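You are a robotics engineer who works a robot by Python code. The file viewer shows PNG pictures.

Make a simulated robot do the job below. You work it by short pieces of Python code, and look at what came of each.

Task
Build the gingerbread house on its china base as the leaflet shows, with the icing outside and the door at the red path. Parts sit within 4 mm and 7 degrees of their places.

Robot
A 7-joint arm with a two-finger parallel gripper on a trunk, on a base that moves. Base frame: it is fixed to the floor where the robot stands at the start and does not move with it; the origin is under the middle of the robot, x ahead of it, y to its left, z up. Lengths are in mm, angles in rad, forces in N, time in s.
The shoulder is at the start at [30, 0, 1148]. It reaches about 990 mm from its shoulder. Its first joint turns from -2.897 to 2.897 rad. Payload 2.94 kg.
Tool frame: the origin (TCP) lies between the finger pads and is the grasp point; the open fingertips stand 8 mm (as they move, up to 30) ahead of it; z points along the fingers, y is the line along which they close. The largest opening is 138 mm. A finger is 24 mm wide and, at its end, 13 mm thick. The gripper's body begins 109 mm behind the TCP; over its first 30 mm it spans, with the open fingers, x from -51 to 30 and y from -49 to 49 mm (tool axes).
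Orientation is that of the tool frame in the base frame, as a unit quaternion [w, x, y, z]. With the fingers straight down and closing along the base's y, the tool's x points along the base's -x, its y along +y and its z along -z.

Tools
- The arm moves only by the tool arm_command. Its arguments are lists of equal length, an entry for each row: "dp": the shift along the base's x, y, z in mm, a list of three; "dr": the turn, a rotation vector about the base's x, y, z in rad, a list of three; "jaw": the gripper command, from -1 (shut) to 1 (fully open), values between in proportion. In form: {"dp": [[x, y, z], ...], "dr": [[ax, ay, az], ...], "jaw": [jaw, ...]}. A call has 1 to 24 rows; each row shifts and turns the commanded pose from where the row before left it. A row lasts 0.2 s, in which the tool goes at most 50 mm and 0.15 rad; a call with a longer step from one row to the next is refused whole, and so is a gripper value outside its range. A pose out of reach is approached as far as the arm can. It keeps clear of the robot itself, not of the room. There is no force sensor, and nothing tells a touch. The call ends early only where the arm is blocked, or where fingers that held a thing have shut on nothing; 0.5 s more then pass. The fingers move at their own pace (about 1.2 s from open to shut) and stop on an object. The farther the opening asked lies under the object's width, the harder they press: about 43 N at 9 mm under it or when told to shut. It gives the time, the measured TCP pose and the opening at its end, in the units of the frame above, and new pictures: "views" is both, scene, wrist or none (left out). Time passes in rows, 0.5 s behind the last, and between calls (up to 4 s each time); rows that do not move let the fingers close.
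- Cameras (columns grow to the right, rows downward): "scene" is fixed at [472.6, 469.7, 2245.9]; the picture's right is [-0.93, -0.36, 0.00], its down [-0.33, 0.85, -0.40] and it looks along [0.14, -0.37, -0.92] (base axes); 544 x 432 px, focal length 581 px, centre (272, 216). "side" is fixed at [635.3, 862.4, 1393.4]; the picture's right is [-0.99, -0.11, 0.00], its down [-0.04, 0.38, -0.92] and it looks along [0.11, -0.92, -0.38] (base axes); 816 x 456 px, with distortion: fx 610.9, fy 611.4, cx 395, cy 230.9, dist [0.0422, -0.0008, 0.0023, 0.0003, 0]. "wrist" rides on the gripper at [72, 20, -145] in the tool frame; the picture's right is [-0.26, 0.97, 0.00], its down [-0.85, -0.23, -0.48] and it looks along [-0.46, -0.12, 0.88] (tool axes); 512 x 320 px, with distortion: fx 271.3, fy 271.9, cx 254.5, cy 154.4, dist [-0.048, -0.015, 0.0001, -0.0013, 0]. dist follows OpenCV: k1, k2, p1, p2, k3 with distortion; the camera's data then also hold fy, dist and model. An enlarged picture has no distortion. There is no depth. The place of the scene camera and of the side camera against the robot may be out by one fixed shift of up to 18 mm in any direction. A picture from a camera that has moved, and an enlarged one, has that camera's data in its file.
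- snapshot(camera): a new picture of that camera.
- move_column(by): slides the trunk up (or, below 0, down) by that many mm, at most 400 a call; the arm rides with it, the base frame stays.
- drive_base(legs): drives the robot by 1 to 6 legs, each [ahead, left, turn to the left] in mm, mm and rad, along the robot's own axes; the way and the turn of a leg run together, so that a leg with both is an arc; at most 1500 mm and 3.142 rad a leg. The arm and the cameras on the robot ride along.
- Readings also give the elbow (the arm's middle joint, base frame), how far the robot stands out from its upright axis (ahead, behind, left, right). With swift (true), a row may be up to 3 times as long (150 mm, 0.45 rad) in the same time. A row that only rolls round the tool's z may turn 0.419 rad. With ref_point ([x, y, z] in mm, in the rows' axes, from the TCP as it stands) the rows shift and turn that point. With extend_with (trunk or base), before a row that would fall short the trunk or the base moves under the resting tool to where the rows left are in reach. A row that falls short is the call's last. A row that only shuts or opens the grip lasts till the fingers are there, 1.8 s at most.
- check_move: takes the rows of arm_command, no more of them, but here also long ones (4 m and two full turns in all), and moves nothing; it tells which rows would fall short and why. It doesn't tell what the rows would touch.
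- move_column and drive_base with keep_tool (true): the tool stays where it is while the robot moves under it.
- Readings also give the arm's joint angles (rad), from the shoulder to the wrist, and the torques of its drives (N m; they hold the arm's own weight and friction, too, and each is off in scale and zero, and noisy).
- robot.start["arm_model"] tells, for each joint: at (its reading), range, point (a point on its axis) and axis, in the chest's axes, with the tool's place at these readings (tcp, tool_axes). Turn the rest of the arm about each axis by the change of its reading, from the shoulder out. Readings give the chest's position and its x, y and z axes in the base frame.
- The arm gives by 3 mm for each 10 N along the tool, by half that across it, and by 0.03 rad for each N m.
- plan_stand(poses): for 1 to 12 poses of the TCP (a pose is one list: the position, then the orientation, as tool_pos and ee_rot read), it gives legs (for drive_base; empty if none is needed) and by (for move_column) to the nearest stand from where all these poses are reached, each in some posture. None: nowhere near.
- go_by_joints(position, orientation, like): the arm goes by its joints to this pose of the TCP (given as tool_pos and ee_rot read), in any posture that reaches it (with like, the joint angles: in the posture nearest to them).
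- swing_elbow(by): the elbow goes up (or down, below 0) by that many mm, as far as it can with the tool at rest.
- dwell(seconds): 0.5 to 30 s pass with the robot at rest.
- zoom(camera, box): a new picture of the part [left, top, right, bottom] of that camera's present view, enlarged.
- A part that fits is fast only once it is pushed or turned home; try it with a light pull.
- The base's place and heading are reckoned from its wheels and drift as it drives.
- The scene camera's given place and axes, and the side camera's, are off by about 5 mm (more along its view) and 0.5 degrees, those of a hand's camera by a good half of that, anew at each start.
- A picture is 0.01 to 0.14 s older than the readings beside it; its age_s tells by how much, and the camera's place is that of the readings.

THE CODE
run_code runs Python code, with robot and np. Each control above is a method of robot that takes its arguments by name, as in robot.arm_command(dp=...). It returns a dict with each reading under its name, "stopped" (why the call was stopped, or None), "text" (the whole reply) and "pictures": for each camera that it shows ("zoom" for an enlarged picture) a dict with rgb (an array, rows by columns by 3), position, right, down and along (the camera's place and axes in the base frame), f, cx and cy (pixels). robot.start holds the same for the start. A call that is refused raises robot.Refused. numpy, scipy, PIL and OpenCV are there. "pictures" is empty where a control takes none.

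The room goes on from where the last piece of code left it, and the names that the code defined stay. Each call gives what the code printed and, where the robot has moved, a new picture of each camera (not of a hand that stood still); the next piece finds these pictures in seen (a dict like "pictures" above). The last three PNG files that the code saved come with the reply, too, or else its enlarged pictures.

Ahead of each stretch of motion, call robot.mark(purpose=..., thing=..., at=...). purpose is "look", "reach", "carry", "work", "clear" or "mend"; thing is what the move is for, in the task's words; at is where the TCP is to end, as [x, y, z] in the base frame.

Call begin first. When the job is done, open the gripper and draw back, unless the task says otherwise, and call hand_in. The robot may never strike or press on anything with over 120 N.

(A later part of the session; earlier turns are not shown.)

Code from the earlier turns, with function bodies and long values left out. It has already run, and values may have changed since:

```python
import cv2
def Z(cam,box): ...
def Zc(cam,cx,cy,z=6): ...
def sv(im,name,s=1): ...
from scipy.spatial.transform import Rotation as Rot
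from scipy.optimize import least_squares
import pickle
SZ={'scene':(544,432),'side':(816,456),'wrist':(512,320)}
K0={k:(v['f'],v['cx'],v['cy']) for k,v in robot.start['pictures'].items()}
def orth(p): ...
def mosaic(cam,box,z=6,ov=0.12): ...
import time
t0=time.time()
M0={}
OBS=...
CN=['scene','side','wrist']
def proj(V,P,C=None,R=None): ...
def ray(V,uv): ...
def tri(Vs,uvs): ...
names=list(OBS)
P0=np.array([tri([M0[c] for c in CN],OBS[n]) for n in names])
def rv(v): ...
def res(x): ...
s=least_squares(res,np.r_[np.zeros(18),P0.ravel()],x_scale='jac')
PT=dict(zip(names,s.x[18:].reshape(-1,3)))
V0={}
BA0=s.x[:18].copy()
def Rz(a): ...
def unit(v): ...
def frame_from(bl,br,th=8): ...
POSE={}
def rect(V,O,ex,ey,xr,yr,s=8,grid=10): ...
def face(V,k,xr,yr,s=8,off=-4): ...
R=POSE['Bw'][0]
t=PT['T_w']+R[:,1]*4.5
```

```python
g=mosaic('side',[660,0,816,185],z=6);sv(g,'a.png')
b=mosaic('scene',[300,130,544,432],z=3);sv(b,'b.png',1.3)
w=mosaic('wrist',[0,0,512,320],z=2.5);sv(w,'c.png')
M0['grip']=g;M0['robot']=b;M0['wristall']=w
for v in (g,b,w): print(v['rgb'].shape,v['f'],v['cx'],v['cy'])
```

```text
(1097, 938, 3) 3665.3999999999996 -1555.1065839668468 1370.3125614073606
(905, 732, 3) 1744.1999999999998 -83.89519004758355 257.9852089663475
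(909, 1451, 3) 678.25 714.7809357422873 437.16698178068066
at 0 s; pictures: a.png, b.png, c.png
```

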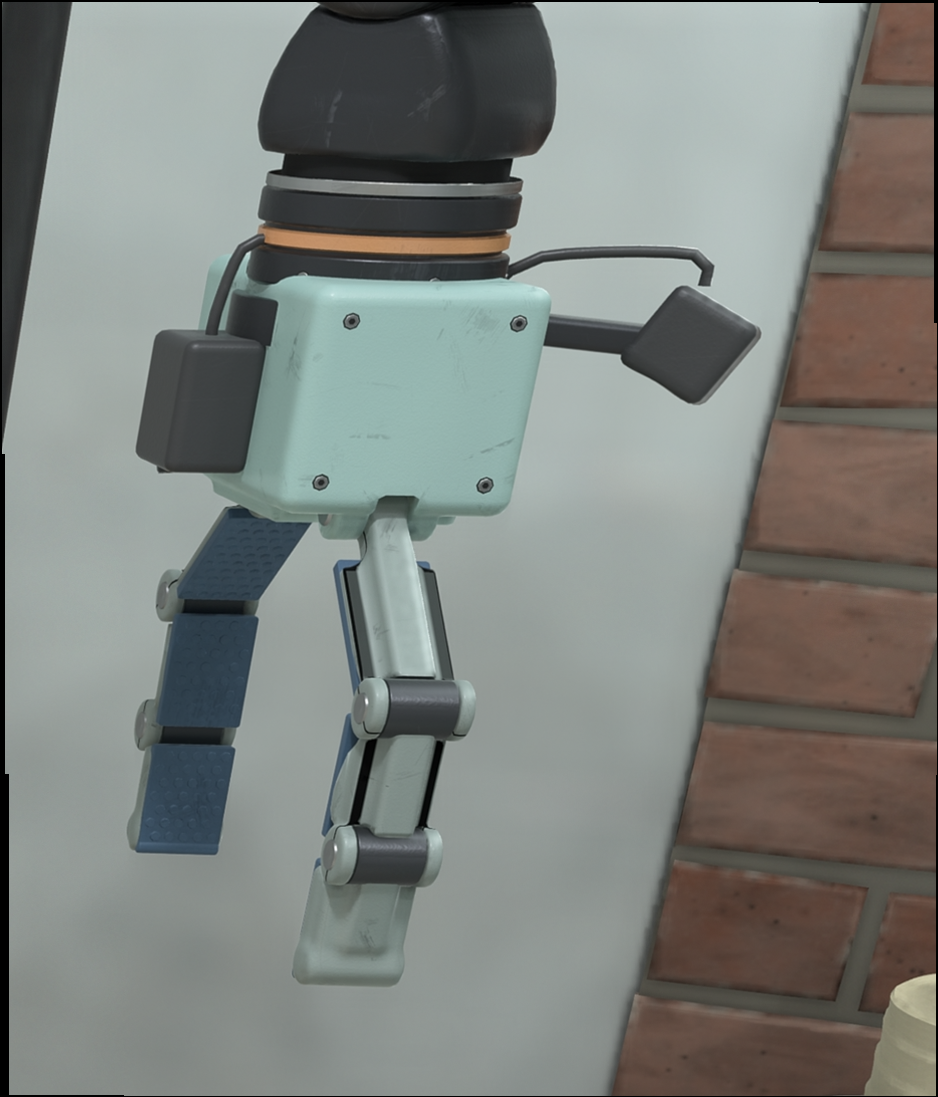

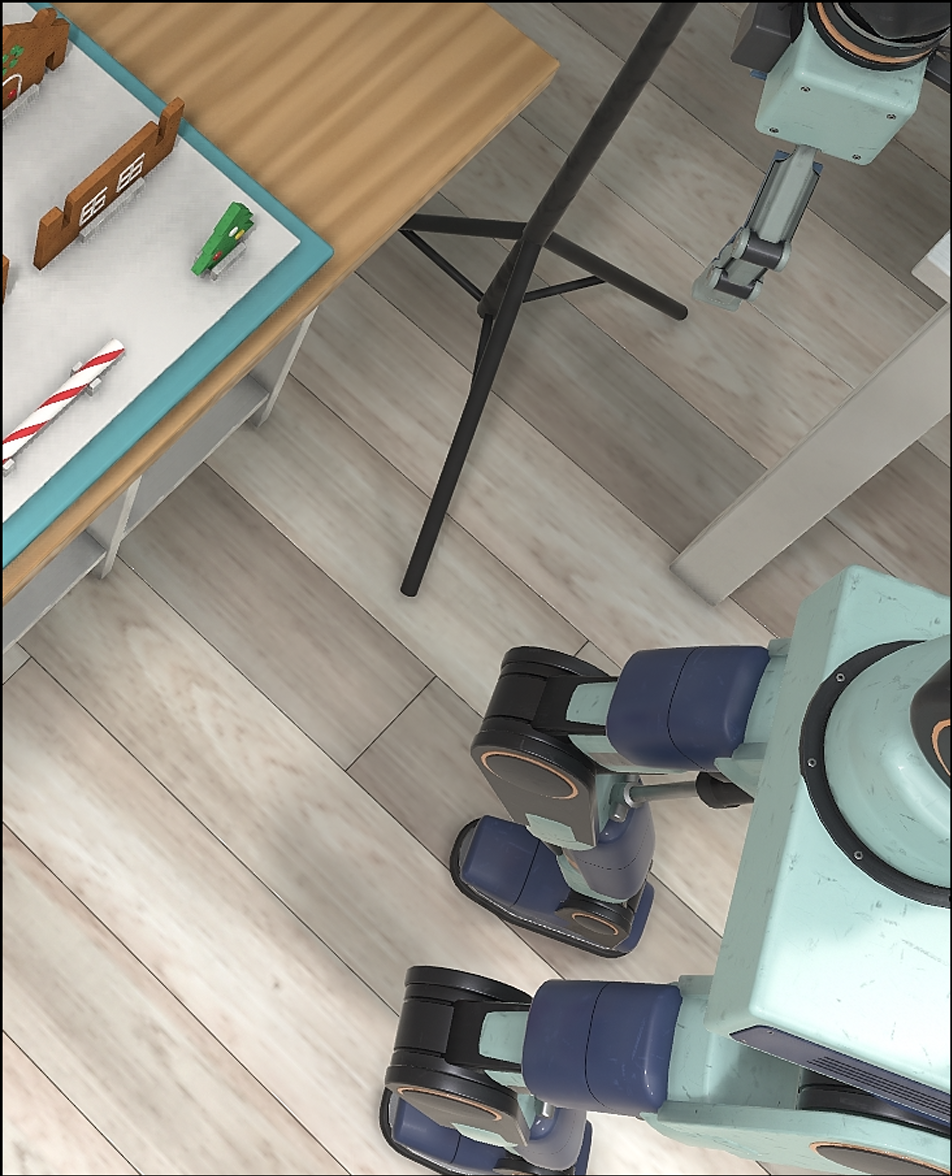

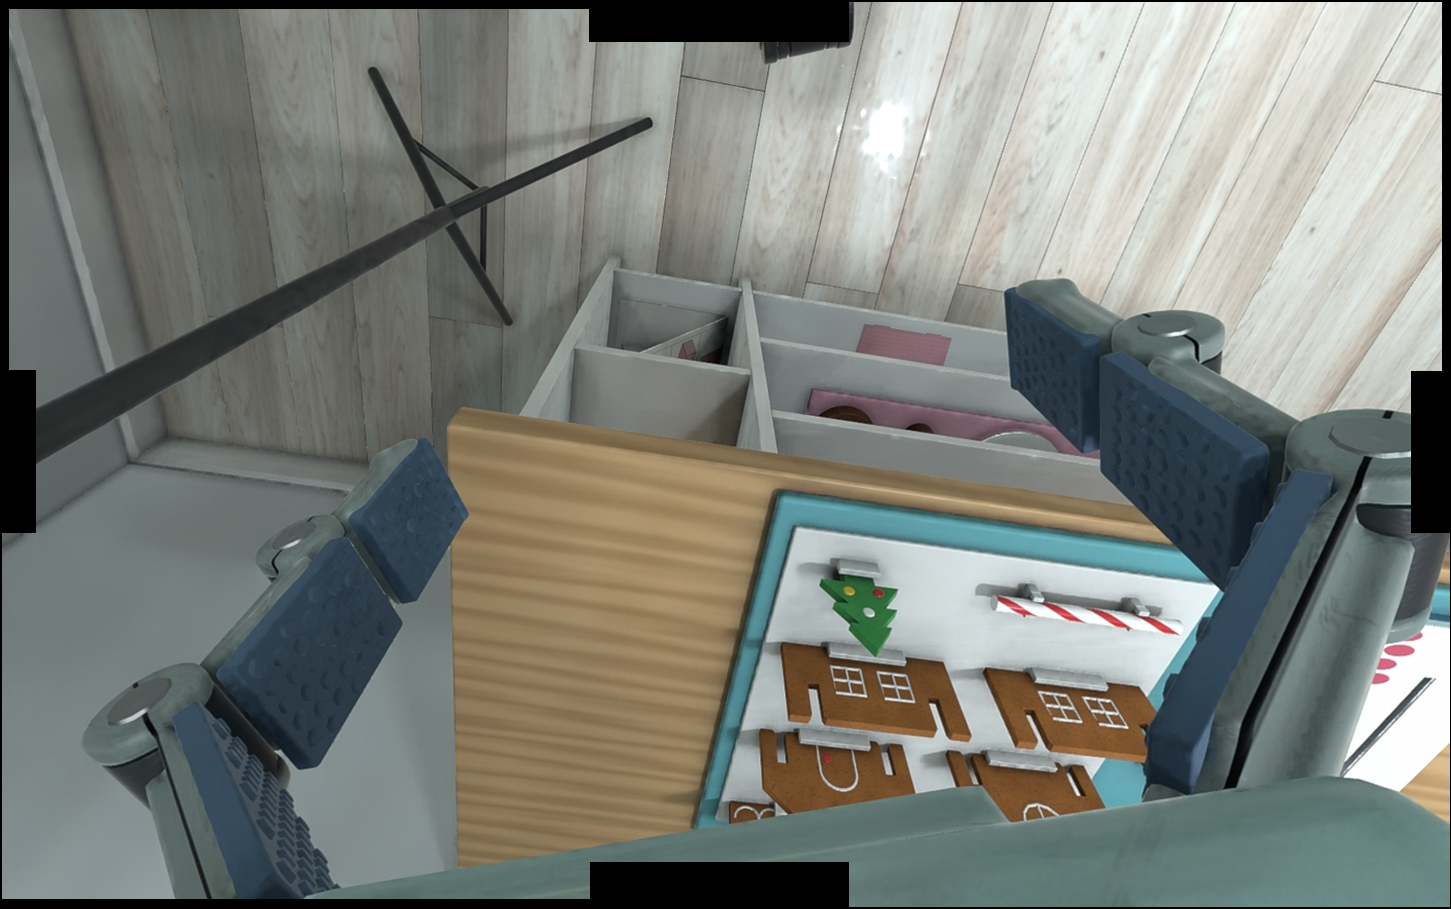

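```python
src=r'''
import numpy as np, cv2
from scipy.ndimage import map_coordinates, gaussian_filter1d
S0=dict(th=8.0,wL=65.,wH=67.6,wS=45.,wSw=4.35,wD=37.2,gL=62.,gA=112.6,gS=45.,gSw=4.35,gD=30.2,t1=40.,t2=56.,tH=11.,
        rL=70.,rH=101.6,rS=45.,rSw=4.35,r1=44.4,r2=62.4,tw=11.,
        bX=110.,bY=100.,sY=15.,sL=66.7,sW=5.3,sS=45.,tX=80.,tY=-72.,tL=13.,tW=5.3,cL=70.,cR=6.)
def mir(h): return np.array(h+[(-x,z) for x,z in h[::-1] if abs(x)>1e-9],float)
def outline(kind,S):
    if kind=='wall':
        a,b=S['wS']-S['wSw'],S['wS']+S['wSw'];H=S['wH']
        return [mir([(S['wL'],0),(S['wL'],H),(b+1.5,H),(b,H-2.3),(b,S['wD']),(a,S['wD']),(a,H-2.3),(a-1.5,H)])]
    if kind=='gable':
        a,b=S['gS']-S['gSw'],S['gS']+S['gSw'];A=S['gA'];q=np.sqrt(.5)
        sl=lambda s,n:((s+n)*q,A+(n-s)*q)
        return [mir([(a-1.5,0),(a,2.3),(a,S['gD']),(b,S['gD']),(b,2.3),(b+1.5,0),(S['gL'],0),(S['gL'],A-S['gL']),sl(S['t2'],0),sl(S['t2'],S['tH']-1.5),sl(S['t2']-1,S['tH']),sl(S['t1']+1,S['tH']),sl(S['t1'],S['tH']-1.5),sl(S['t1'],0),(0,A)])]
    if kind=='roof':
        a,b=S['rS']-S['rSw'],S['rS']+S['rSw']
        h=np.array([(a,S['r1']),(a,S['r2']),(b,S['r2']),(b,S['r1'])])
        return [mir([(S['rL'],0),(S['rL'],S['rH'])]),h,(h*[-1,1])[::-1]]
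    if kind=='tree':
        return [mir([(S['tw'],0),(S['tw'],18),(28,18),(12,40),(22,40),(8,58),(14,58),(0,80)])]
def edges(kind,S):
    # list of (p,q,n1,n2): edge with the outward normals of its two faces
    E=[]
    if kind=='base':
        up=np.array([0,0,1.])
        def rc(cx,cy,hx,hy,sg):
            P=np.array([(cx-hx,cy-hy,0),(cx+hx,cy-hy,0),(cx+hx,cy+hy,0),(cx-hx,cy+hy,0)])
            for i in range(4):
                d=P[(i+1)%4]-P[i];n=np.array([d[1],-d[0],0])/np.linalg.norm(d)
                E.append((P[i],P[(i+1)%4],up,sg*n))
        rc(0,0,S['bX'],S['bY'],1);rc(S['sS'],S['sY'],S['sW'],S['sL'],-1);rc(-S['sS'],S['sY'],S['sW'],S['sL'],-1);rc(S['tX'],S['tY'],S['tL'],S['tW'],-1)
        return E
    h=S['th']/2
    for O in outline(kind,S):
        n=len(O);N=[]
        for i in range(n):
            d=O[(i+1)%n]-O[i];N.append(np.array([d[1],0,-d[0]])/np.linalg.norm(d))
        for i in range(n):
            a,b=O[i],O[(i+1)%n]
            for y in(-h,h): E.append((np.array([a[0],y,a[1]]),np.array([b[0],y,b[1]]),np.array([0,np.sign(y),0]),N[i]))
            E.append((np.array([a[0],-h,a[1]]),np.array([a[0],h,a[1]]),N[i-1],N[i]))
    return E
_mask={}
def maskof(kind,S):
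    if kind not in _mask:
        m=np.zeros((1300,1600),np.uint8)
        for i,O in enumerate(outline(kind,S)):
            cv2.fillPoly(m,[np.round((O+[80,5])*10).astype(np.int32)],0 if i else 1)
        _mask[kind]=(cv2.erode(m,np.ones((7,7),np.uint8)),cv2.dilate(m,np.ones((21,21),np.uint8)))
    return _mask[kind]
def blocked(P,C,kind,pose,S,own):
    R,t=pose;p=(P-t)@R;c=(C-t)@R;d=c-p
    if kind=='base':
        return p[:,2]<(-0.2 if own else 0.8)
    if isinstance(kind,tuple):   # box: lo,hi
        lo,hi=np.array(kind[0]),np.array(kind[1])
        with np.errstate(all='ignore'): a=(lo-p)/d;b=(hi-p)/d
        t0=np.minimum(a,b).max(1);t1=np.maximum(a,b).min(1)
        return (t1>np.maximum(t0,0))&(t0<1)
    h=S['th']/2+(-0.25 if own else 0.8)
    lo,hi=np.array([-79,-h,-4]),np.array([79,h,124])
    with np.errstate(all='ignore'): a=(lo-p)/d;b=(hi-p)/d
    t0=np.maximum(np.minimum(a,b).max(1),0);t1=np.minimum(np.maximum(a,b).min(1),1)
    out=np.zeros(len(P),bool);ok=t1>t0
    if ok.any():
        tt=t0[ok,None]+(t1-t0)[ok,None]*np.linspace(0,1,40)[None]
        q=p[ok,None]+tt[...,None]*d[ok,None]
        m=maskof(kind,S)[0 if own else 1]
        out[ok]=m[np.clip(((q[...,2]+5)*10).round().astype(int),0,1299),np.clip(((q[...,0]+80)*10).round().astype(int),0,1599)].any(1)
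    return out
def proj(V,P,C=None,R=None):
    C=V['C'] if C is None else C;R=V['R'] if R is None else R
    q=(np.asarray(P,float)-C)@R
    return np.stack([V['f']*q[...,0]/q[...,2]+V['cx'],V['f']*q[...,1]/q[...,2]+V['cy']],-1)
def samples(V,name,world,S,step=1.5,margin=1.0):
    kind,(R,t)=world[name];E=edges(kind,S);ei=[];ff=[]
    for i,(a,b,n1,n2) in enumerate(E):
        L=np.linalg.norm(b-a)
        if L<2*margin+1.2: continue
        f=np.linspace(margin/L,1-margin/L,max(2,int(L/step)));ei+=[i]*len(f);ff+=list(f)
    ei=np.array(ei);ff=np.array(ff);EA=np.array(E)
    p=EA[ei,0]+(EA[ei,1]-EA[ei,0])*ff[:,None];P=p@R.T+t
    D=(EA[ei,1]-EA[ei,0]);D=D/np.linalg.norm(D,axis=1)[:,None]@R.T
    v=V['C']-P;v/=np.linalg.norm(v,axis=1)[:,None]
    c1=((EA[ei,2]@R.T)*v).sum(1);c2=((EA[ei,3]@R.T)*v).sum(1)
    ok=(np.maximum(c1,c2)>0)&(((P-V['C'])@V['R'])[:,2]>20)
    for k,(kd,ps) in world.items():
        if kd=='base' and k!=name:
            q=(P-ps[1])@ps[0];ok&=~((q[:,2]<0.8)&(np.abs(q[:,0])<110)&(np.abs(q[:,1])<100))
        else: ok&=~blocked(P,V['C'],kd,ps,S,k==name)
    uv=proj(V,P);H,W=V['rgb'].shape[:2]
    ok&=(uv[:,0]>8)&(uv[:,0]<W-8)&(uv[:,1]>8)&(uv[:,1]<H-8)
    d=proj(V,P+D*0.5)-uv;ln=np.linalg.norm(d,axis=1);ok&=ln>1e-3;d/=ln[:,None]+1e-12
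    return dict(ei=ei[ok],ff=ff[ok],p=p[ok],uv=uv[ok],n=np.c_[-d[ok,1],d[ok,0]],sil=(c1*c2<0)[ok],sc=(V['f']/((P-V['C'])@V['R'])[:,2])[ok])
def search(V,sm,rng_mm,thr=2.5):
    if 'fl' not in V: V['fl']=cv2.GaussianBlur(V['rgb'].astype(np.float32),(0,0),0.8)
    n=len(sm['uv'])
    if n==0: sm['m']=sm['uv'];sm['g']=np.zeros(0);return sm
    rng=np.maximum(rng_mm*sm['sc'],2.5);K=int(np.ceil(min(rng.max(),80)))+3
    o=np.arange(-K,K+0.01,0.5);tn=np.c_[sm['n'][:,1],-sm['n'][:,0]];pr=0;blk=np.zeros(n,bool)
    for a in(-2,-1,0,1,2):
        q=(sm['uv'][:,None]+o[None,:,None]*sm['n'][:,None]+a*tn[:,None]-0.5).astype(np.float32)
        x=cv2.remap(V['fl'],q[...,0],q[...,1],cv2.INTER_LINEAR);pr=pr+x/5;blk|=(x.max(2)<1).any(1)
    g=np.linalg.norm(gaussian_filter1d(pr,1.2,axis=1,order=1),axis=2)*2
    pk=np.zeros_like(g,bool);pk[:,1:-1]=(g[:,1:-1]>=g[:,:-2])&(g[:,1:-1]>g[:,2:])
    sc=np.where(pk&(np.abs(o)[None]<=rng[:,None])&(g>thr),np.sqrt(g)*np.exp(-(o[None]/rng[:,None])**2),0)
    j=np.clip(sc.argmax(1),1,len(o)-2);I=np.arange(n);ok=(sc.max(1)>0)&~blk
    a,b,c=g[I,j-1],g[I,j],g[I,j+1];off=o[j]+0.25*(a-c)/np.minimum(a-2*b+c,-1e-6)
    sm=dict(sm,m=sm['uv']+off[:,None]*sm['n'],g=b,off=off)
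    return {k:v[ok] for k,v in sm.items()}
def overlay(V,world,S,names=None,pad=40,scale=1,crop=True,step=1.5):
    names=names or [k for k in world if not isinstance(world[k][0],tuple)]
    uv=np.vstack([samples(V,k,world,S,step,0.3)['uv'] for k in names])
    H,W=V['rgb'].shape[:2]
    if isinstance(crop,(list,tuple)): l,t,r,b=crop
    elif crop and len(uv): l,t=np.maximum(uv.min(0)-pad,0).astype(int);r,b=np.minimum(uv.max(0)+pad,[W,H]).astype(int)
    else: l,t,r,b=0,0,W,H
    im=cv2.resize(V['rgb'][t:b,l:r],None,fx=scale,fy=scale,interpolation=cv2.INTER_CUBIC if scale>=1 else cv2.INTER_AREA)
    for u in uv:
        x,y=((u-[l,t])*scale-0.5)*16
        cv2.circle(im,(int(x),int(y)),12,(0,255,255),-1,cv2.LINE_AA,4)
    return im
'''
open('ef.py','w').write(src);exec(src)
S=dict(S0)
ex=unit(PT['B_fr']+PT['B_br']-PT['B_fl']-PT['B_bl']);ex[2]=0;ex=unit(ex)
POSE['base']=(np.array([ex,np.cross([0,0,1],ex),[0,0,1]]).T,np.mean([PT[k] for k in['B_fr','B_br','B_fl','B_bl']],0))
for k in names[:16]: print(k,((PT[k]-POSE['base'][1])@POSE['base'][0]).round(1),end='; ')
KIND={'A':'wall','Bw':'wall','GW':'gable','GD':'gable','R1':'roof','R2':'roof','T':'tree','base':'base'}
world={k:(KIND[k],POSE[k]) for k in KIND}
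HOLD={}
for k in KIND:
    if k!='base':
        hw=16.5 if k=='T' else 31.5
        HOLD['h'+k]=(((-hw,-10.5,-1),(hw,10.5,11)),POSE[k])
def cor(V,i,x):
    V=dict(V);V['C']=V['C']+x[6*i:6*i+3];V['R']=rv(x[6*i+3:6*i+6])@V['R'];return V
def onz(V,uv,z): d=ray(V,uv);return V['C']+d*(z-V['C'][2])/d[2]
Vb=cor(M0['robot'],0,BA0);Vw=cor(M0['wristall'],2,BA0);Vg=cor(M0['grip'],1,BA0)
TY=np.radians(-24.75);RT=Rz(TY)
print()
for nm,a,b in [('corner',(558,64),(449,424)),('tripod foot',(410,592),(648,122)),('cab foot',(104,577),(745,278)),('knee',(510,650),(765,60))]:
    p=tri([Vb,Vw],[np.array(a)/1.3,b]);print(nm,p.round(0),(p@RT).round(0))
p=tri([V0['scene'],V0['side']],[(280,523),(178,660)]);print('leaflet br',p,(p@RT))
Vs={k:dict(rgb=robot.start['pictures'][k]['rgb'],f=K0[k][0],cx=K0[k][1],cy=K0[k][2],C=V0[k]['C'],R=V0[k]['R']) for k in CN}
for nm,a,b in [('leaf tr',(131,80),(222,143)),('leaf bl',(58,276),(83,418))]:
    p=tri([Vs['scene'],Vs['side']],[a,b]);print(nm,p.round(0),(p@RT).round(0))
for nm,a,b in [('tipL+x',(218,853),(428,437)),('tipL-x',(137,852),(468,516)),('tipR back',(400,982),(1065,280))]:
    p=tri([Vg,Vw],[a,b]);print(nm,p-robot.start['tool_pos'],proj(Vg,p)-a)
```

```text
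B_br [109.5  99.7   0.1]; B_fr [109.1 -99.7   0.1]; B_fl [-109.8  -99.8   -0.1]; B_bl [-108.9   99.8   -0. ]; SR1 [50.3 82.2 -0.1]; SR2 [40.1 81.8  0. ]; SR3 [ 39.9 -51.3  -0.1]; SR4 [ 50.3 -51.6  -0.1]; SL1 [-39.5  81.8  -0.1]; SL2 [-49.7  81.7  -0. ]; SL3 [-49.9 -51.3  -0. ]; SL4 [-39.6 -51.5  -0.1]; ST1 [ 90.6 -67.7   0.1]; ST2 [ 91.  -77.6  -0.1]; ST3 [ 65.1 -77.8  -0. ]; ST4 [ 65.2 -67.6   0. ]; 
corner [ 319. -460.  859.] [ 482. -284.  859.]
tripod foot [ 207. -360.   16.] [ 339. -240.   16.]
cab foot [ 507. -266.    6.] [572. -30.   6.]
knee [ 169. -179.  455.] [228. -92. 455.]
leaflet br [ 939.715 -124.712  871.063] [905.608 280.164 871.063]
leaf tr [1075. -186. 1130.] [1054.  281. 1130.]
leaf bl [1120.  253.  865.] [911. 699. 865.]
tipL+x [-15.335 -68.634  -1.968] [-0.393 -0.309]
tipL-x [  8.757 -69.206  -2.292] [-1.082 -1.063]
tipR back [-15.268  82.772  -0.435] [-1.197 -0.362]
at 0 s; pictures: none, as the robot has not moved
```

```python
S.update(tX=78.3,tY=-73.,sY=15.2,sW=5.2,sL=66.9,tW=5.1)
def app(pose,x): return (rv(x[3:6])@pose[0],pose[1]+x[:3])
SK=[k for k in S if k not in('cL','cR','bX')]
ON=list(KIND)
def ba_shape(rng):
    global S,BA0
    W=dict(world,**HOLD)
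    ms={(c,k):search(V0[c],samples(V0[c],k,W,S),rng) for c in CN for k in ON if not(c=='wrist' and k in('base','R1','R2'))}
    for (c,k),m in ms.items():
        if c=='wrist':
            u=m['uv'];ok=(u[:,0]<1080)&(u[:,1]<745)
            ms[c,k]={a:b[ok] for a,b in m.items()}
    def unpack(x):
        S2=dict(S);S2.update({k:S[k]+x[18+6*len(ON)+i] for i,k in enumerate(SK)})
        return S2,{k:app(world[k][1],x[18+6*i:24+6*i]) for i,k in enumerate(ON)}
    def res(x,det=False):
        S2,ps=unpack(x);out=[];D={}
        EA={kd:np.array(edges(kd,S2)) for kd in set(KIND.values())}
        for i,c in enumerate(CN):
            V=cor(M0[c],i,x)
            for k in ON:
                if (c,k) not in ms: continue
                m=ms[c,k];E=EA[KIND[k]];p=E[m['ei'],0]+(E[m['ei'],1]-E[m['ei'],0])*m['ff'][:,None]
                r=((proj(V,p@ps[k][0].T+ps[k][1])-m['m'])*m['n']).sum(1);D[c,k]=r
                out.append(np.sign(r)*np.sqrt(np.log1p((r/0.6)**2))*0.5)
            out.append(x[6*i:6*i+3]/(11 if i<2 else 2.5));out.append(x[6*i+3:6*i+6]/(0.008 if i<2 else 0.005))
        out.append(ps['base'][0][:2,2]/0.0003)
        out.append(np.array([ps[k][0][2,0]/0.0005 for k in ON]))
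        out.append(x[18+6*len(ON):]/3)
        return D if det else np.concatenate(out)
    s=least_squares(res,np.r_[BA0,np.zeros(6*len(ON)+len(SK))],x_scale='jac',max_nfev=15)
    D=res(s.x,True);S,ps=unpack(s.x);BA0=s.x[:18]
    for k in ON: world[k]=(KIND[k],ps[k])
    for i,c in enumerate(CN):
        v=cor(M0[c],i,BA0);V0[c]['C']=v['C'];V0[c]['R']=v['R']
    print(rng,{c:round(float(np.median(np.abs(np.concatenate([r for (cc,k),r in D.items() if cc==c])))),3) for c in CN})
for rng in(1.5,1.0,0.7): ba_shape(rng);_mask.clear()
print({k:round(float(v),2) for k,v in S.items()});print(BA0.reshape(3,6)*[1,1,1,57.3,57.3,57.3])
def rel(pose,ref):
    R=ref[0].T@pose[0];return R,(pose[1]-ref[1])@ref[0]
def show(pose): return '%s  ypr(z,y,x) %s'%(pose[1].round(2),Rot.from_matrix(pose[0]).as_euler('ZYX',degrees=True).round(2))
for k in ON: print(k,show(world[k][1]),' | ',show(rel(world[k][1],world['base'][1])))
sv(overlay(V0['side'],dict(world,**HOLD),S,crop=[380,60,1700,900],scale=1.3),'a.png')
```

```text
1.5 {'scene': 0.178, 'side': 0.181, 'wrist': 0.227}
1.0 {'scene': 0.147, 'side': 0.188, 'wrist': 0.217}
0.7 {'scene': 0.143, 'side': 0.184, 'wrist': 0.216}
{'th': 6.74, 'wL': 64.82, 'wH': 67.63, 'wS': 45.04, 'wSw': 4.26, 'wD': 37.7, 'gL': 61.85, 'gA': 112.58, 'gS': 45.04, 'gSw': 4.27, 'gD': 30.47, 't1': 39.65, 't2': 55.86, 'tH': 10.89, 'rL': 69.91, 'rH': 101.51, 'rS': 44.99, 'rSw': 4.39, 'r1': 44.86, 'r2': 62.44, 'tw': 10.85, 'bX': 110.0, 'bY': 100.07, 'sY': 15.19, 'sL': 66.7, 'sW': 5.29, 'sS': 44.99, 'tX': 78.04, 'tY': -72.81, 'tL': 12.93, 'tW': 5.03, 'cL': 70.0, 'cR': 6.0}
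[[ 6.905 -1.407  8.254  0.21   0.612 -0.052]
 [-1.515 -5.472  6.773 -0.298  0.058  0.376]
 [-0.278  0.355 -0.776 -0.168  0.14  -0.035]]
A [649.09 -75.77 881.1 ]  ypr(z,y,x) [-114.63   -0.      0.05]  |  [223.15  10.06 -12.74]  ypr(z,y,x) [-0.01  0.    0.05]
Bw [ 580.76 -224.98  881.01]  ypr(z,y,x) [-114.62    0.      0.05]  |  [387.26  10.09 -12.83]  ypr(z,y,x) [-0.01  0.01  0.05]
GW [ 740.08 -117.56  881.05]  ypr(z,y,x) [-114.61    0.01    0.11]  |  [223.23 110.18 -12.79]  ypr(z,y,x) [0.01 0.01 0.11]
GD [ 671.71 -266.76  880.98]  ypr(z,y,x) [-114.6     0.      0.09]  |  [387.35 110.18 -12.87]  ypr(z,y,x) [0.01 0.   0.09]
R1 [ 831.01 -159.22  881.03]  ypr(z,y,x) [-114.64    0.      0.04]  |  [223.22 210.2  -12.81]  ypr(z,y,x) [-0.02  0.    0.04]
R2 [ 762.62 -308.41  881.01]  ypr(z,y,x) [-114.64   -0.01    0.02]  |  [387.35 210.18 -12.84]  ypr(z,y,x) [-0.03 -0.    0.02]
T [ 496.39 -217.08  880.92]  ypr(z,y,x) [-114.37   -0.      0.13]  |  [415.22 -69.9  -12.92]  ypr(z,y,x) [0.25 0.   0.13]
base [732.91 131.28 893.83]  ypr(z,y,x) [-114.62   -0.      0.  ]  |  [0. 0. 0.]  ypr(z,y,x) [0. 0. 0.]
at 0 s; pictures: a.png
```

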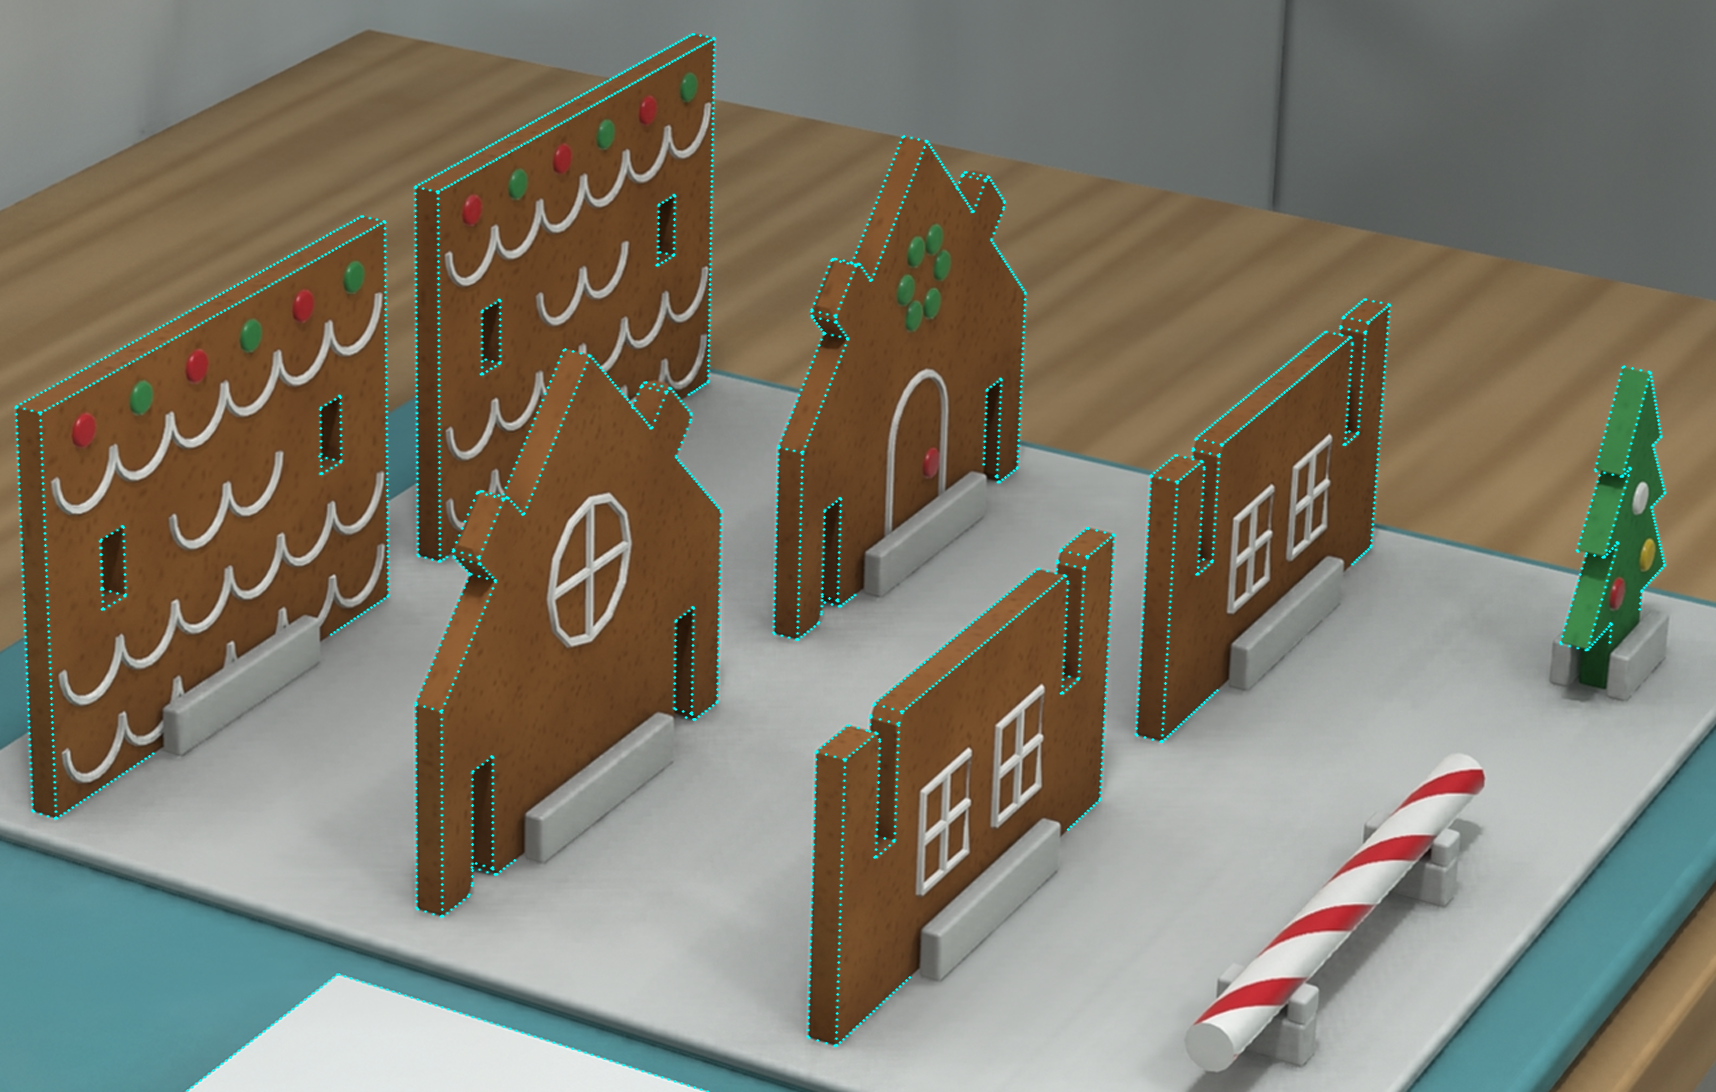

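```python
HB=world['base'][1]   # house frame in the base frame
def mul(a,b): return (a[0]@b[0],a[0]@b[1]+a[1])
def inv(a): return (a[0].T,-a[0].T@a[1])
CAM={c:rel((V0[c]['R'],V0[c]['C']),HB) for c in CN}
def setcam(V,pose): V['R'],V['C']=pose;return V
VH={c:setcam(dict(V0[c]),CAM[c]) for c in CN}
W={k:(KIND[k],rel(world[k][1],HB)) for k in KIND}
W0=dict(W)
for k in KIND:
    if k!='base':
        hw=16.5 if k=='T' else 31.5
        W['h'+k]=(((-hw,-10.5,-1),(hw,10.5,11)),W[k][1])
Vb=setcam(dict(M0['robot']),CAM['scene']);Vw=setcam(dict(M0['wristall']),CAM['wrist']);Vg=setcam(dict(M0['grip']),CAM['side'])
print('candy',tri([VH[c] for c in CN],[(908,1018),(1311,865),None]),tri([VH[c] for c in CN],[(1146,800),None,(737,319)]))
print('cab', tri([VH['scene'],Vw],[(1367,925),(612,258)]),tri([VH['scene'],Vw],[(1122,1160),(745,278)]))
print('shelf',tri([VH['side'],Vw],[(1492,1268),(762,340)]),tri([VH['side'],Vw],[(1492,1268),(772,412)]),tri([VH['side'],Vw],[(1686,1180),(577,346)]))
I3=np.eye(3)
a=rect(VH['side'],np.array([-110,0,0.]),-I3[1],I3[2],(60,110),(-22,8),s=14,grid=4)
b=rect(VH['side'],np.array([158,0,0.]),-I3[1],I3[2],(45,95),(-14,16),s=14,grid=4)
c=rect(VH['scene'],np.array([0,0,5.]),I3[0],I3[1],(140,315),(-90,-50),s=8,grid=10)
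d=rect(VH['wrist'],np.array([0,0,5.]),I3[0],I3[1],(140,315),(-90,-50),s=8,grid=10)
sv(np.vstack([np.hstack([a,b]),c,d]),'a.png')
AM=robot.start['arm_model'];AT=np.array(AM['at']);AP=np.array(AM['point']);AX=np.array(AM['axis']);AX/=np.linalg.norm(AX,axis=1)[:,None];RG=np.array(AM['range'])
def fk(q):
    T=(np.eye(3),np.zeros(3));pts=[]
    for i in range(7):
        pts.append(T[0]@AP[i]+T[1]);R=rv(AX[i]*(q[i]-AT[i]));T=mul(T,(R,AP[i]-R@AP[i]))
    return mul(T,(np.array(AM['tool_axes']).T,np.array(AM['tcp']))),np.array(pts)
print(fk(np.zeros(7)))
a=Zc('wrist',145,185,6);b=Zc('wrist',392,125,4.5);sv(np.hstack([a['rgb'],b['rgb']]),'b.png',1.8)
PADS0=[dict(rgb=p['rgb'],f=p['f'],cx=p['cx'],cy=p['cy']) for p in(a,b)]
```

```text
candy [175.334 -70.052   2.684] [316.122 -71.327   4.201]
cab [ 705.455  -37.889 -899.986] [ 455.873  -40.742 -891.404]
shelf [ 468.689  -72.074 -341.006] [ 448.204  -40.986 -313.892] [ 687.249  -41.586 -420.23 ]
((array([[ 1., -0., -0.],
       [ 0.,  1.,  0.],
       [ 0., -0.,  1.]]), array([ 30.105,   0.013, 982.055])), array([[  30.   ,    0.   , -140.   ],
       [  30.   ,    0.   ,    0.   ],
       [  29.959,   -0.019,  107.966],
       [  64.211,   -0.034,  360.028],
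       [  30.018,    0.025,  472.018],
       [  30.02 ,    0.07 ,  710.055],
       [  30.045,    0.066,  780.055]]))
at 0 s; pictures: a.png, b.png
```

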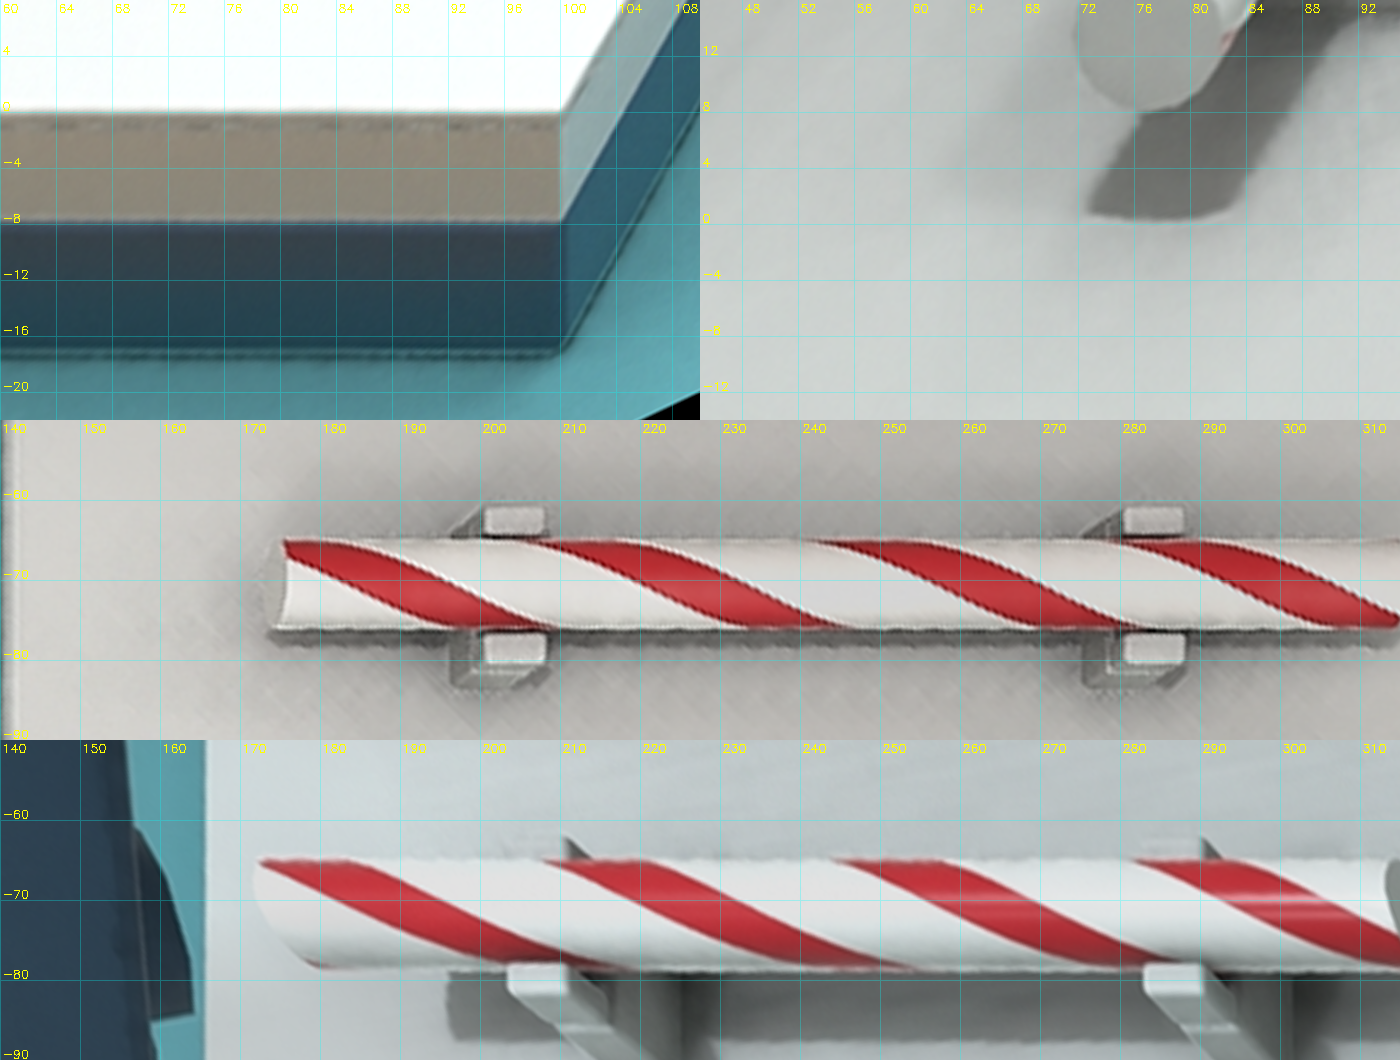

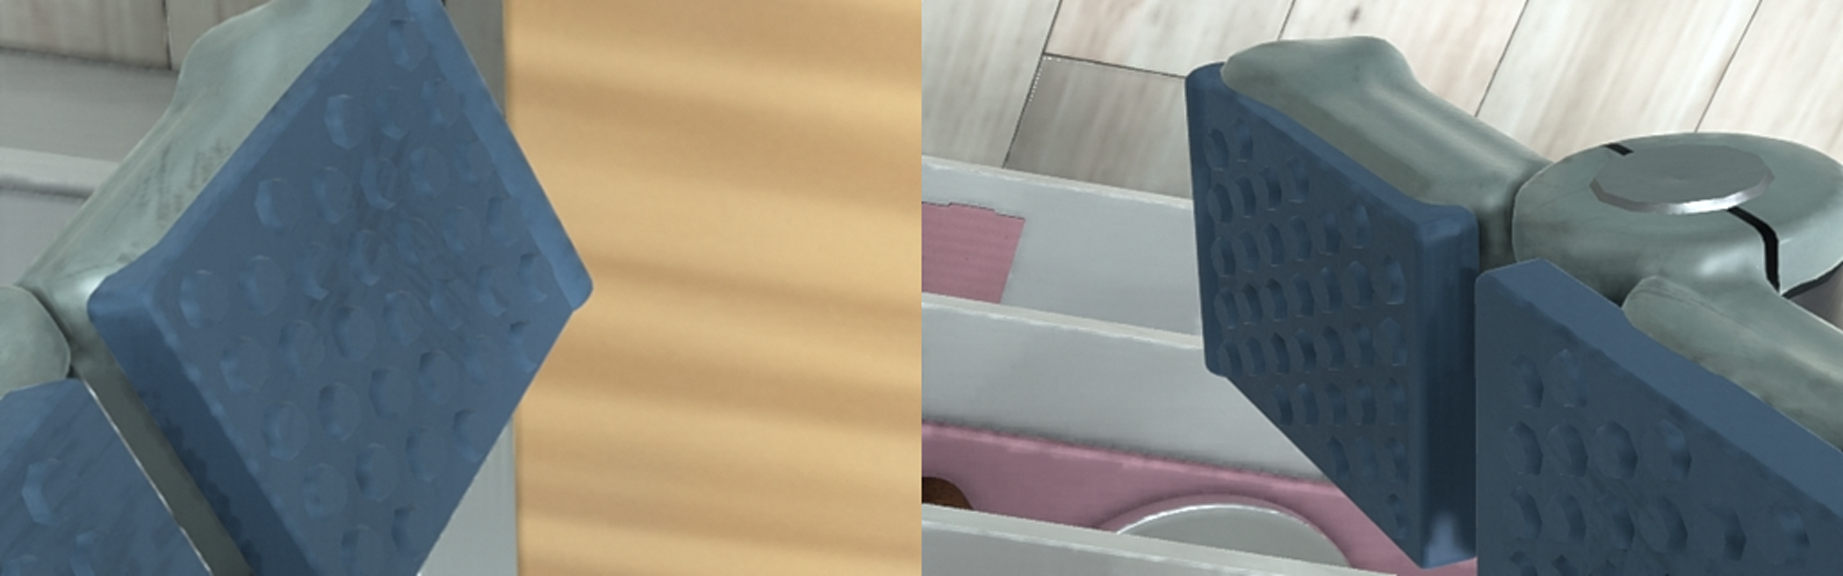

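```python
def Rx(a): return rv([a,0,0])
def Ry(a): return rv([0,a,0])
D=np.radians
def down(a):
    x=np.array([np.cos(D(a)),np.sin(D(a)),0]);z=np.array([0,0,-1.]);return np.array([x,np.cross(z,x),z]).T
HY=15.2;q2=np.sqrt(.5)
def roofgoal(sg,apex=112.6,x0=0,y0=HY):
    R=Rz(sg*np.pi/2)@Rx(-np.pi/4)
    top=np.array([x0,y0,apex])+np.array([sg*q2,0,q2])*3.5
    return R,top-R[:,2]*101.5
GOAL={'A':(Rz(D(90)),np.array([45,HY,-8.])),'Bw':(Rz(D(-90)),np.array([-45,HY,-8.])),
      'GW':(Rz(D(180)),np.array([0,HY+45,0.])),'GD':(I3,np.array([0,HY-45,0.])),
      'R2':roofgoal(-1),'R1':roofgoal(1),'T':(I3,np.array([78.04,-72.85,-8.]))}
def grasp(R,tip,tipd=30): return R,np.array(tip,float)-R[:,2]*tipd
GR={'A':grasp(down(180),(0,0,46)),'Bw':grasp(down(0),(0,0,46)),'GW':grasp(down(180),(0,0,82)),'GD':grasp(down(0),(0,0,82)),
    'R2':grasp(down(0),(0,0,76)),'R1':grasp(Ry(D(-60))@down(0),(-57,0,62)),'T':grasp(Ry(D(30))@down(0),(0,0,60))}
def ik(T,q0,w=0.02):
    def r(q):
        (R,p),pts=fk(q);sw=unit(pts[5]-pts[1]);lat=unit(np.cross([0,0,1],sw))
        return np.r_[(p-T[1])/100,Rot.from_matrix(R@T[0].T).as_rotvec()*2,w*(pts[3]-pts[1])@lat/100,1e-3*(q-q0)]
    s=least_squares(r,np.clip(q0,RG[:,0]+.01,RG[:,1]-.01),bounds=(RG[:,0],RG[:,1]));return s.x,np.linalg.norm(s.fun[:6])*100
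for st in [(190,-430,1148.3),(210,-410,1148.3)]:
    chest=(Rz(D(90)),np.array([st[0],st[1],st[2]-HB[1][2]]));print(st)
    for k in GOAL:
        for nm,P in(('pick',W0[k][1]),('up',(W0[k][1][0],W0[k][1][1]+[0,0,135 if k[0]=='R' else 90])),('place',GOAL[k])):
            T=rel(mul(P,GR[k]),chest)
            best=min((ik(T,np.array([0,.5,0,1.5,0,1.1,j])) for j in(-1.5,1.5)),key=lambda z:round(z[1],0)+0.01*np.abs(z[0]).sum())
            print('  ',k,nm,best[0].round(2),round(best[1],1),'wrist',fk(best[0])[1][5].round(0))
Vb0=cor(M0['robot'],0,BA0)
for z in(900,950,1000): print(z,[onz(Vb0,np.array(u)/1.3,z).round(0) for u in[(850,570),(715,1020),(805,760)]])
```

```text
(190, -430, 1148.3)
   A pick [ 0.08  0.36 -0.    2.08  0.    0.7   1.49] 0.0 wrist [440. -33.  81.]
   A up [ 0.08  0.2  -0.    1.99  0.    0.95  1.49] 0.0 wrist [440. -33. 171.]
   A place [-0.33  0.41  0.    1.98 -0.    0.76  0.34] 0.0 wrist [445. 145.  86.]
   Bw pick [ 0.45  0.45 -0.    1.93  0.    0.77 -2.02] 0.0 wrist [ 440. -197.   81.]
   Bw up [ 0.45  0.31 -0.    1.84  0.    0.99 -2.02] 0.0 wrist [ 440. -197.  171.]
   Bw place [-0.51  0.49  0.    1.84 -0.    0.81  0.52] 0.0 wrist [445. 235.  86.]
   GW pick [ 0.07  0.52 -0.    1.68  0.    0.94  1.5 ] 0.0 wrist [540. -33. 117.]
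   GW up [ 0.07  0.41 -0.    1.57  0.    1.16  1.5 ] 0.0 wrist [540. -33. 207.]
   GW place [-0.39  0.47 -0.    1.72  0.    0.95 -1.18] 0.0 wrist [490. 190. 130.]
   GD pick [ 0.37  0.61 -0.    1.53  0.    1.   -1.94] 0.0 wrist [ 540. -197.  117.]
   GD up [ 0.37  0.51 -0.    1.41  0.    1.21 -1.94] 0.0 wrist [ 540. -197.  207.]
   GD place [-0.47  0.28  0.    2.02 -0.    0.84 -1.1 ] 0.0 wrist [400. 190. 130.]
   R2 pick [ 0.31  0.89 -0.    1.04  0.    1.22 -1.88] 0.0 wrist [ 640. -197.  111.]
   R2 up [ 0.31  0.84 -0.    0.74  0.    1.56 -1.88] 0.0 wrist [ 640. -197.  246.]
   R2 place [ 0.01  0.42 -0.    2.08  1.02  0.97 -0.76] 0.0 wrist [445.  -3.  56.]
   R1 pick [-0.44  1.24 -0.    0.84 -0.9   1.65 -0.92] 0.0 wrist [640. 285. -54.]
   R1 up [-0.44  1.05 -0.    0.82 -0.93  1.78 -1.09] 0.0 wrist [640. 285.  81.]
   R1 place [-1.22  0.57  0.    2.5  -1.5   1.21 -0.94] 0.0 wrist [127. 266. -61.]
   T pick [ 0.85  0.59 -0.    1.77  0.36  1.21 -2.63] 0.0 wrist [ 360. -376.   54.]
   T up [ 0.85  0.46 -0.    1.7   0.34  1.41 -2.55] 0.0 wrist [ 360. -376.  144.]
   T place [ 0.12  0.24  0.    2.36  0.78  0.78 -2.33] 0.0 wrist [357. -39.  59.]
(210, -410, 1148.3)
   A pick [ 0.03  0.31 -0.    2.15  0.    0.68  1.54] 0.0 wrist [420. -13.  81.]
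   A up [ 0.03  0.15 -0.    2.05  0.    0.94  1.54] 0.0 wrist [420. -13. 171.]
   A place [-0.39  0.39  0.    2.02 -0.    0.74  0.4 ] 0.0 wrist [425. 165.  86.]
   Bw pick [ 0.43  0.39 -0.    2.02  0.    0.73 -2.  ] 0.0 wrist [ 420. -177.   81.]
   Bw up [ 0.43  0.24 -0.    1.93  0.    0.97 -2.  ] 0.0 wrist [ 420. -177.  171.]
   Bw place [-0.57  0.48  0.    1.86 -0.    0.8   0.57] 0.0 wrist [425. 255.  86.]
   GW pick [ 0.03  0.47 -0.    1.77  0.    0.9   1.54] 0.0 wrist [520. -13. 117.]
   GW up [ 0.03  0.36 -0.    1.65  0.    1.13  1.54] 0.0 wrist [520. -13. 207.]
   GW place [-0.45  0.45 -0.    1.76  0.    0.93 -1.13] 0.0 wrist [470. 210. 130.]
   GD pick [ 0.35  0.54 -0.    1.64  0.    0.95 -1.92] 0.0 wrist [ 520. -177.  117.]
   GD up [ 0.35  0.44 -0.    1.53  0.    1.17 -1.92] 0.0 wrist [ 520. -177.  207.]
   GD place [-0.54  0.26  0.    2.05 -0.    0.84 -1.03] 0.0 wrist [380. 210. 130.]
   R2 pick [ 0.29  0.81 -0.    1.19  0.    1.14 -1.86] 0.0 wrist [ 620. -177.  111.]
   R2 up [ 0.29  0.73 -0.    0.95  0.    1.47 -1.86] 0.0 wrist [ 620. -177.  246.]
   R2 place [-0.04  0.38  0.    2.14  1.07  0.93 -0.77] 0.0 wrist [425.  17.  56.]
   R1 pick [-0.48  1.2  -0.    0.92 -0.88  1.65 -0.86] 0.0 wrist [620. 305. -54.]
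   R1 up [-0.48  1.01 -0.    0.9  -0.91  1.78 -1.03] 0.0 wrist [620. 305.  81.]
   R1 place [-1.31  0.57  0.    2.46 -1.41  1.23 -0.97] 0.0 wrist [107. 286. -61.]
   T pick [ 0.85  0.54 -0.    1.88  0.37  1.17 -2.65] 0.0 wrist [ 340. -356.   54.]
   T up [ 0.85  0.39 -0.    1.81  0.34  1.37 -2.57] 0.0 wrist [ 340. -356.  144.]
   T place [ 0.06  0.2   0.    2.42  0.83  0.74 -2.32] 0.0 wrist [337. -19.  59.]
900 [array([  62., -146.,  900.]), array([ 80., 151., 900.]), array([ 63., -18., 900.])]
950 [array([  78., -124.,  950.]), array([ 95., 162., 950.]), array([ 79.,   0., 950.])]
1000 [array([  93., -101., 1000.]), array([ 109.,  174., 1000.]), array([  94.,   18., 1000.])]
at 0 s; pictures: none, as the robot has not moved
```

```python
tgt=HB[0]@np.array([205,-435,0.])+HB[1];th=D(-24.62)
d=Rz(-th/2)@np.array([tgt[0],tgt[1],0])/np.sinc(th/2/np.pi);print(tgt,d)
robot.mark(purpose='reach',thing='side wall',at=[float(v) for v in mul(HB,mul(W0['A'][1],GR['A']))[1].round(0)])
r=robot.drive_base(legs=[[float(d[0]),float(d[1]),float(th)]]);print(r['text']);last=r
```

```text
[252.049 126.124 893.827] [221.061 178.33    0.   ]
t: 2.3
tool_pos: [361.3, -201.2, 1121.8]
ee_rot: [0.0, 0.209, 0.978, 0.0]
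opening: 138.0
joint angles: [0.497, -0.126, -0.354, 2.117, -0.049, 1.143, -0.829]
joint torques: [-0.3, -8.59, 1.05, -10.09, 0.17, -0.01, -0.03]
elbow: [256.6, 114.0, 1505.9]
trunk travel left (down, up): [-368.0, 85.0]
robot x, y, heading: [244.7, 123.7, -0.418]
stands out: [287.0, 283.0, 283.0, 344.0]
chest position: [248.5, 124.2, 1147.4]
chest axes: [[0.913, -0.4079, 0.0001], [0.4079, 0.913, 0.0002], [-0.0001, -0.0001, 1.0]]
at 2 s; pictures: scene, wrist, side
```

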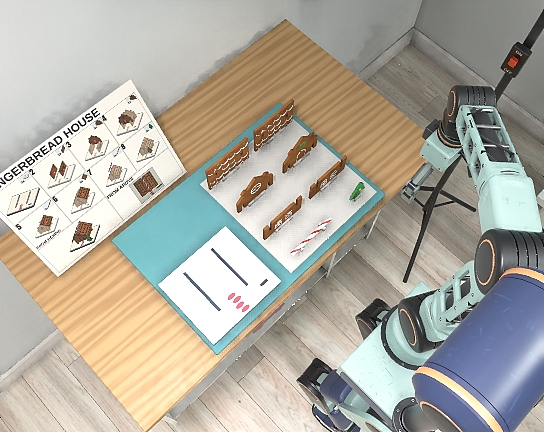

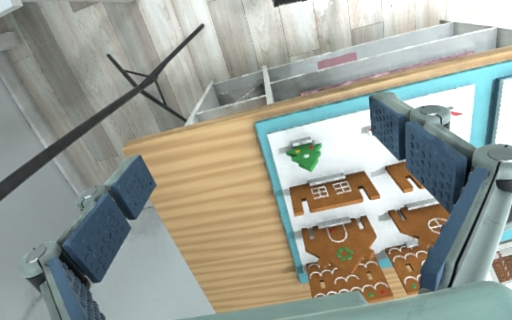

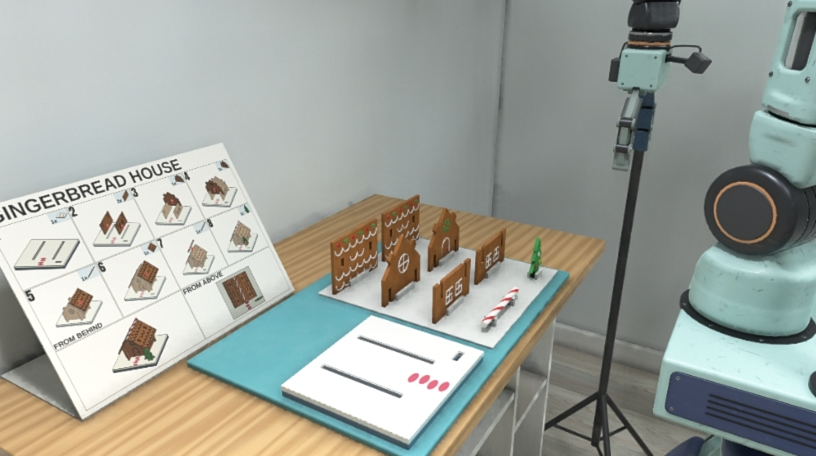

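```python
def toolpose(r):
    w,x,y,z=r['ee_rot'];return Rot.from_quat([x,y,z,w]).as_matrix(),np.array(r['tool_pos'],float)
def campose(p): return orth(p),np.array(p['position'],float)
def boxfor(cam,pose,P,pad=6):
    f,cx,cy=K0[cam];q=(np.asarray(P)-pose[1])@pose[0];n=q[:,:2]/q[:,2:];r2=(n**2).sum(1)[:,None]
    k={'scene':0,'side':0.0422,'wrist':-0.05}[cam];uv=n*(1+k*np.minimum(r2,1.5))*f+[cx,cy]
    lo=np.maximum(uv.min(0)-pad,0);hi=np.minimum(uv.max(0)+pad,SZ[cam]);return [lo[0],lo[1],hi[0],hi[1]]
def verts(k,Wd=None):
    kd,ps=(Wd or W)[k];return np.array(edges(kd,S))[:,0]@ps[0].T+ps[1]
def shot(cam,P,z=6,pad=6): return setcam(mosaic(cam,boxfor(cam,CAM[cam],P,pad),z),CAM[cam])
XC=(np.eye(3),np.zeros(3))   # correction of the hand camera on its mount
def wshot(box=(0,0,512,320),z=3):
    V=mosaic('wrist',list(box),z);V['raw']=(V['R'],V['C']);return setcam(V,mul(rel(V['raw'],HB),XC))
def partish(V,m,kind):
    # keep edge points that have the part's colour on one side
    ok=np.zeros(len(m['uv']),bool)
    for sg in(-1,1):
        u=np.clip((m['m']+sg*3*m['n']).astype(int),0,[V['rgb'].shape[1]-1,V['rgb'].shape[0]-1]);c=V['fl'][u[:,1],u[:,0]]
        if kind=='base': ok|=(c.min(1)>150)&(np.ptp(c,axis=1)<35)
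        elif kind=='tree': ok|=(c[:,1]>1.45*c[:,0])&(c[:,1]>1.35*c[:,2])
        else: ok|=(c[:,0]>1.28*c[:,1])&(c[:,0]>1.9*c[:,2])
    return {a:b[ok] for a,b in m.items()}
def meas(V,k,rng,Wd=None,step=1.5):
    Wd=Wd or W;m=search(V,samples(V,k,Wd,S,step),rng)
    return partish(V,m,Wd[k][0]) if len(m['uv']) else m
def rob(r,s=0.6): return np.sign(r)*np.sqrt(np.log1p((r/s)**2))
def fitcam(V,keys,rngs=(5,3,1.5,0.8),verbose=True):
    for rng in rngs:
        ms=[(k,meas(V,k,rng)) for k in keys];ms=[(k,m) for k,m in ms if len(m['uv'])]
        P=np.vstack([m['p']@W[k][1][0].T+W[k][1][1] for k,m in ms]);Mm=np.vstack([m['m'] for k,m in ms]);N=np.vstack([m['n'] for k,m in ms])
        f=lambda x:((proj(V,P,V['C']+x[:3],rv(x[3:])@V['R'])-Mm)*N).sum(1)
        s=least_squares(f,np.zeros(6),loss='cauchy',f_scale=max(0.6,rng*0.6),x_scale=[1,1,1,.003,.003,.003])
        r=f(s.x);setcam(V,app((V['R'],V['C']),s.x))
    if verbose: print('cam fit n=%d med=%.2f inl=%.2f'%(len(r),np.median(np.abs(r)),np.mean(np.abs(r)<1)))
    return V
V=wshot((200,60,512,320),4);p0=(V['R'],V['C'])
fitcam(V,list(KIND),(8,6,4,3,1.5,0.8));print(show(p0));print(show((V['R'],V['C'])))
sv(overlay(V,W,S),'a.png')
CAL=[dict(raw=V['raw'],tool=toolpose(last),fit=(V['R'],V['C']))]
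Vw1=V
print(show(rel(V['raw'],toolpose(last))),show(rel((M0['wrist']['R'],M0['wrist']['C']),toolpose(robot.start))))
g1=setcam(mosaic('side',[580,20,716,176],6),CAM['side']);g2=setcam(mosaic('scene',[385,135,475,207],6),CAM['scene'])
sv(g1,'b.png');sv(g2,'c.png',2)
```

```text
cam fit n=2244 med=0.19 inl=0.93
[ 438.26 -272.29  374.76]  ypr(z,y,x) [165.37  -0.09 151.65]
[ 437.51 -271.99  372.68]  ypr(z,y,x) [164.86   0.13 151.62]
[  72.81   19.44 -146.8 ]  ypr(z,y,x) [105.12   0.09 -28.36] [  73.19   20.   -145.05]  ypr(z,y,x) [105.18   0.1  -28.59]
at 2 s; pictures: a.png, b.png, c.png
```

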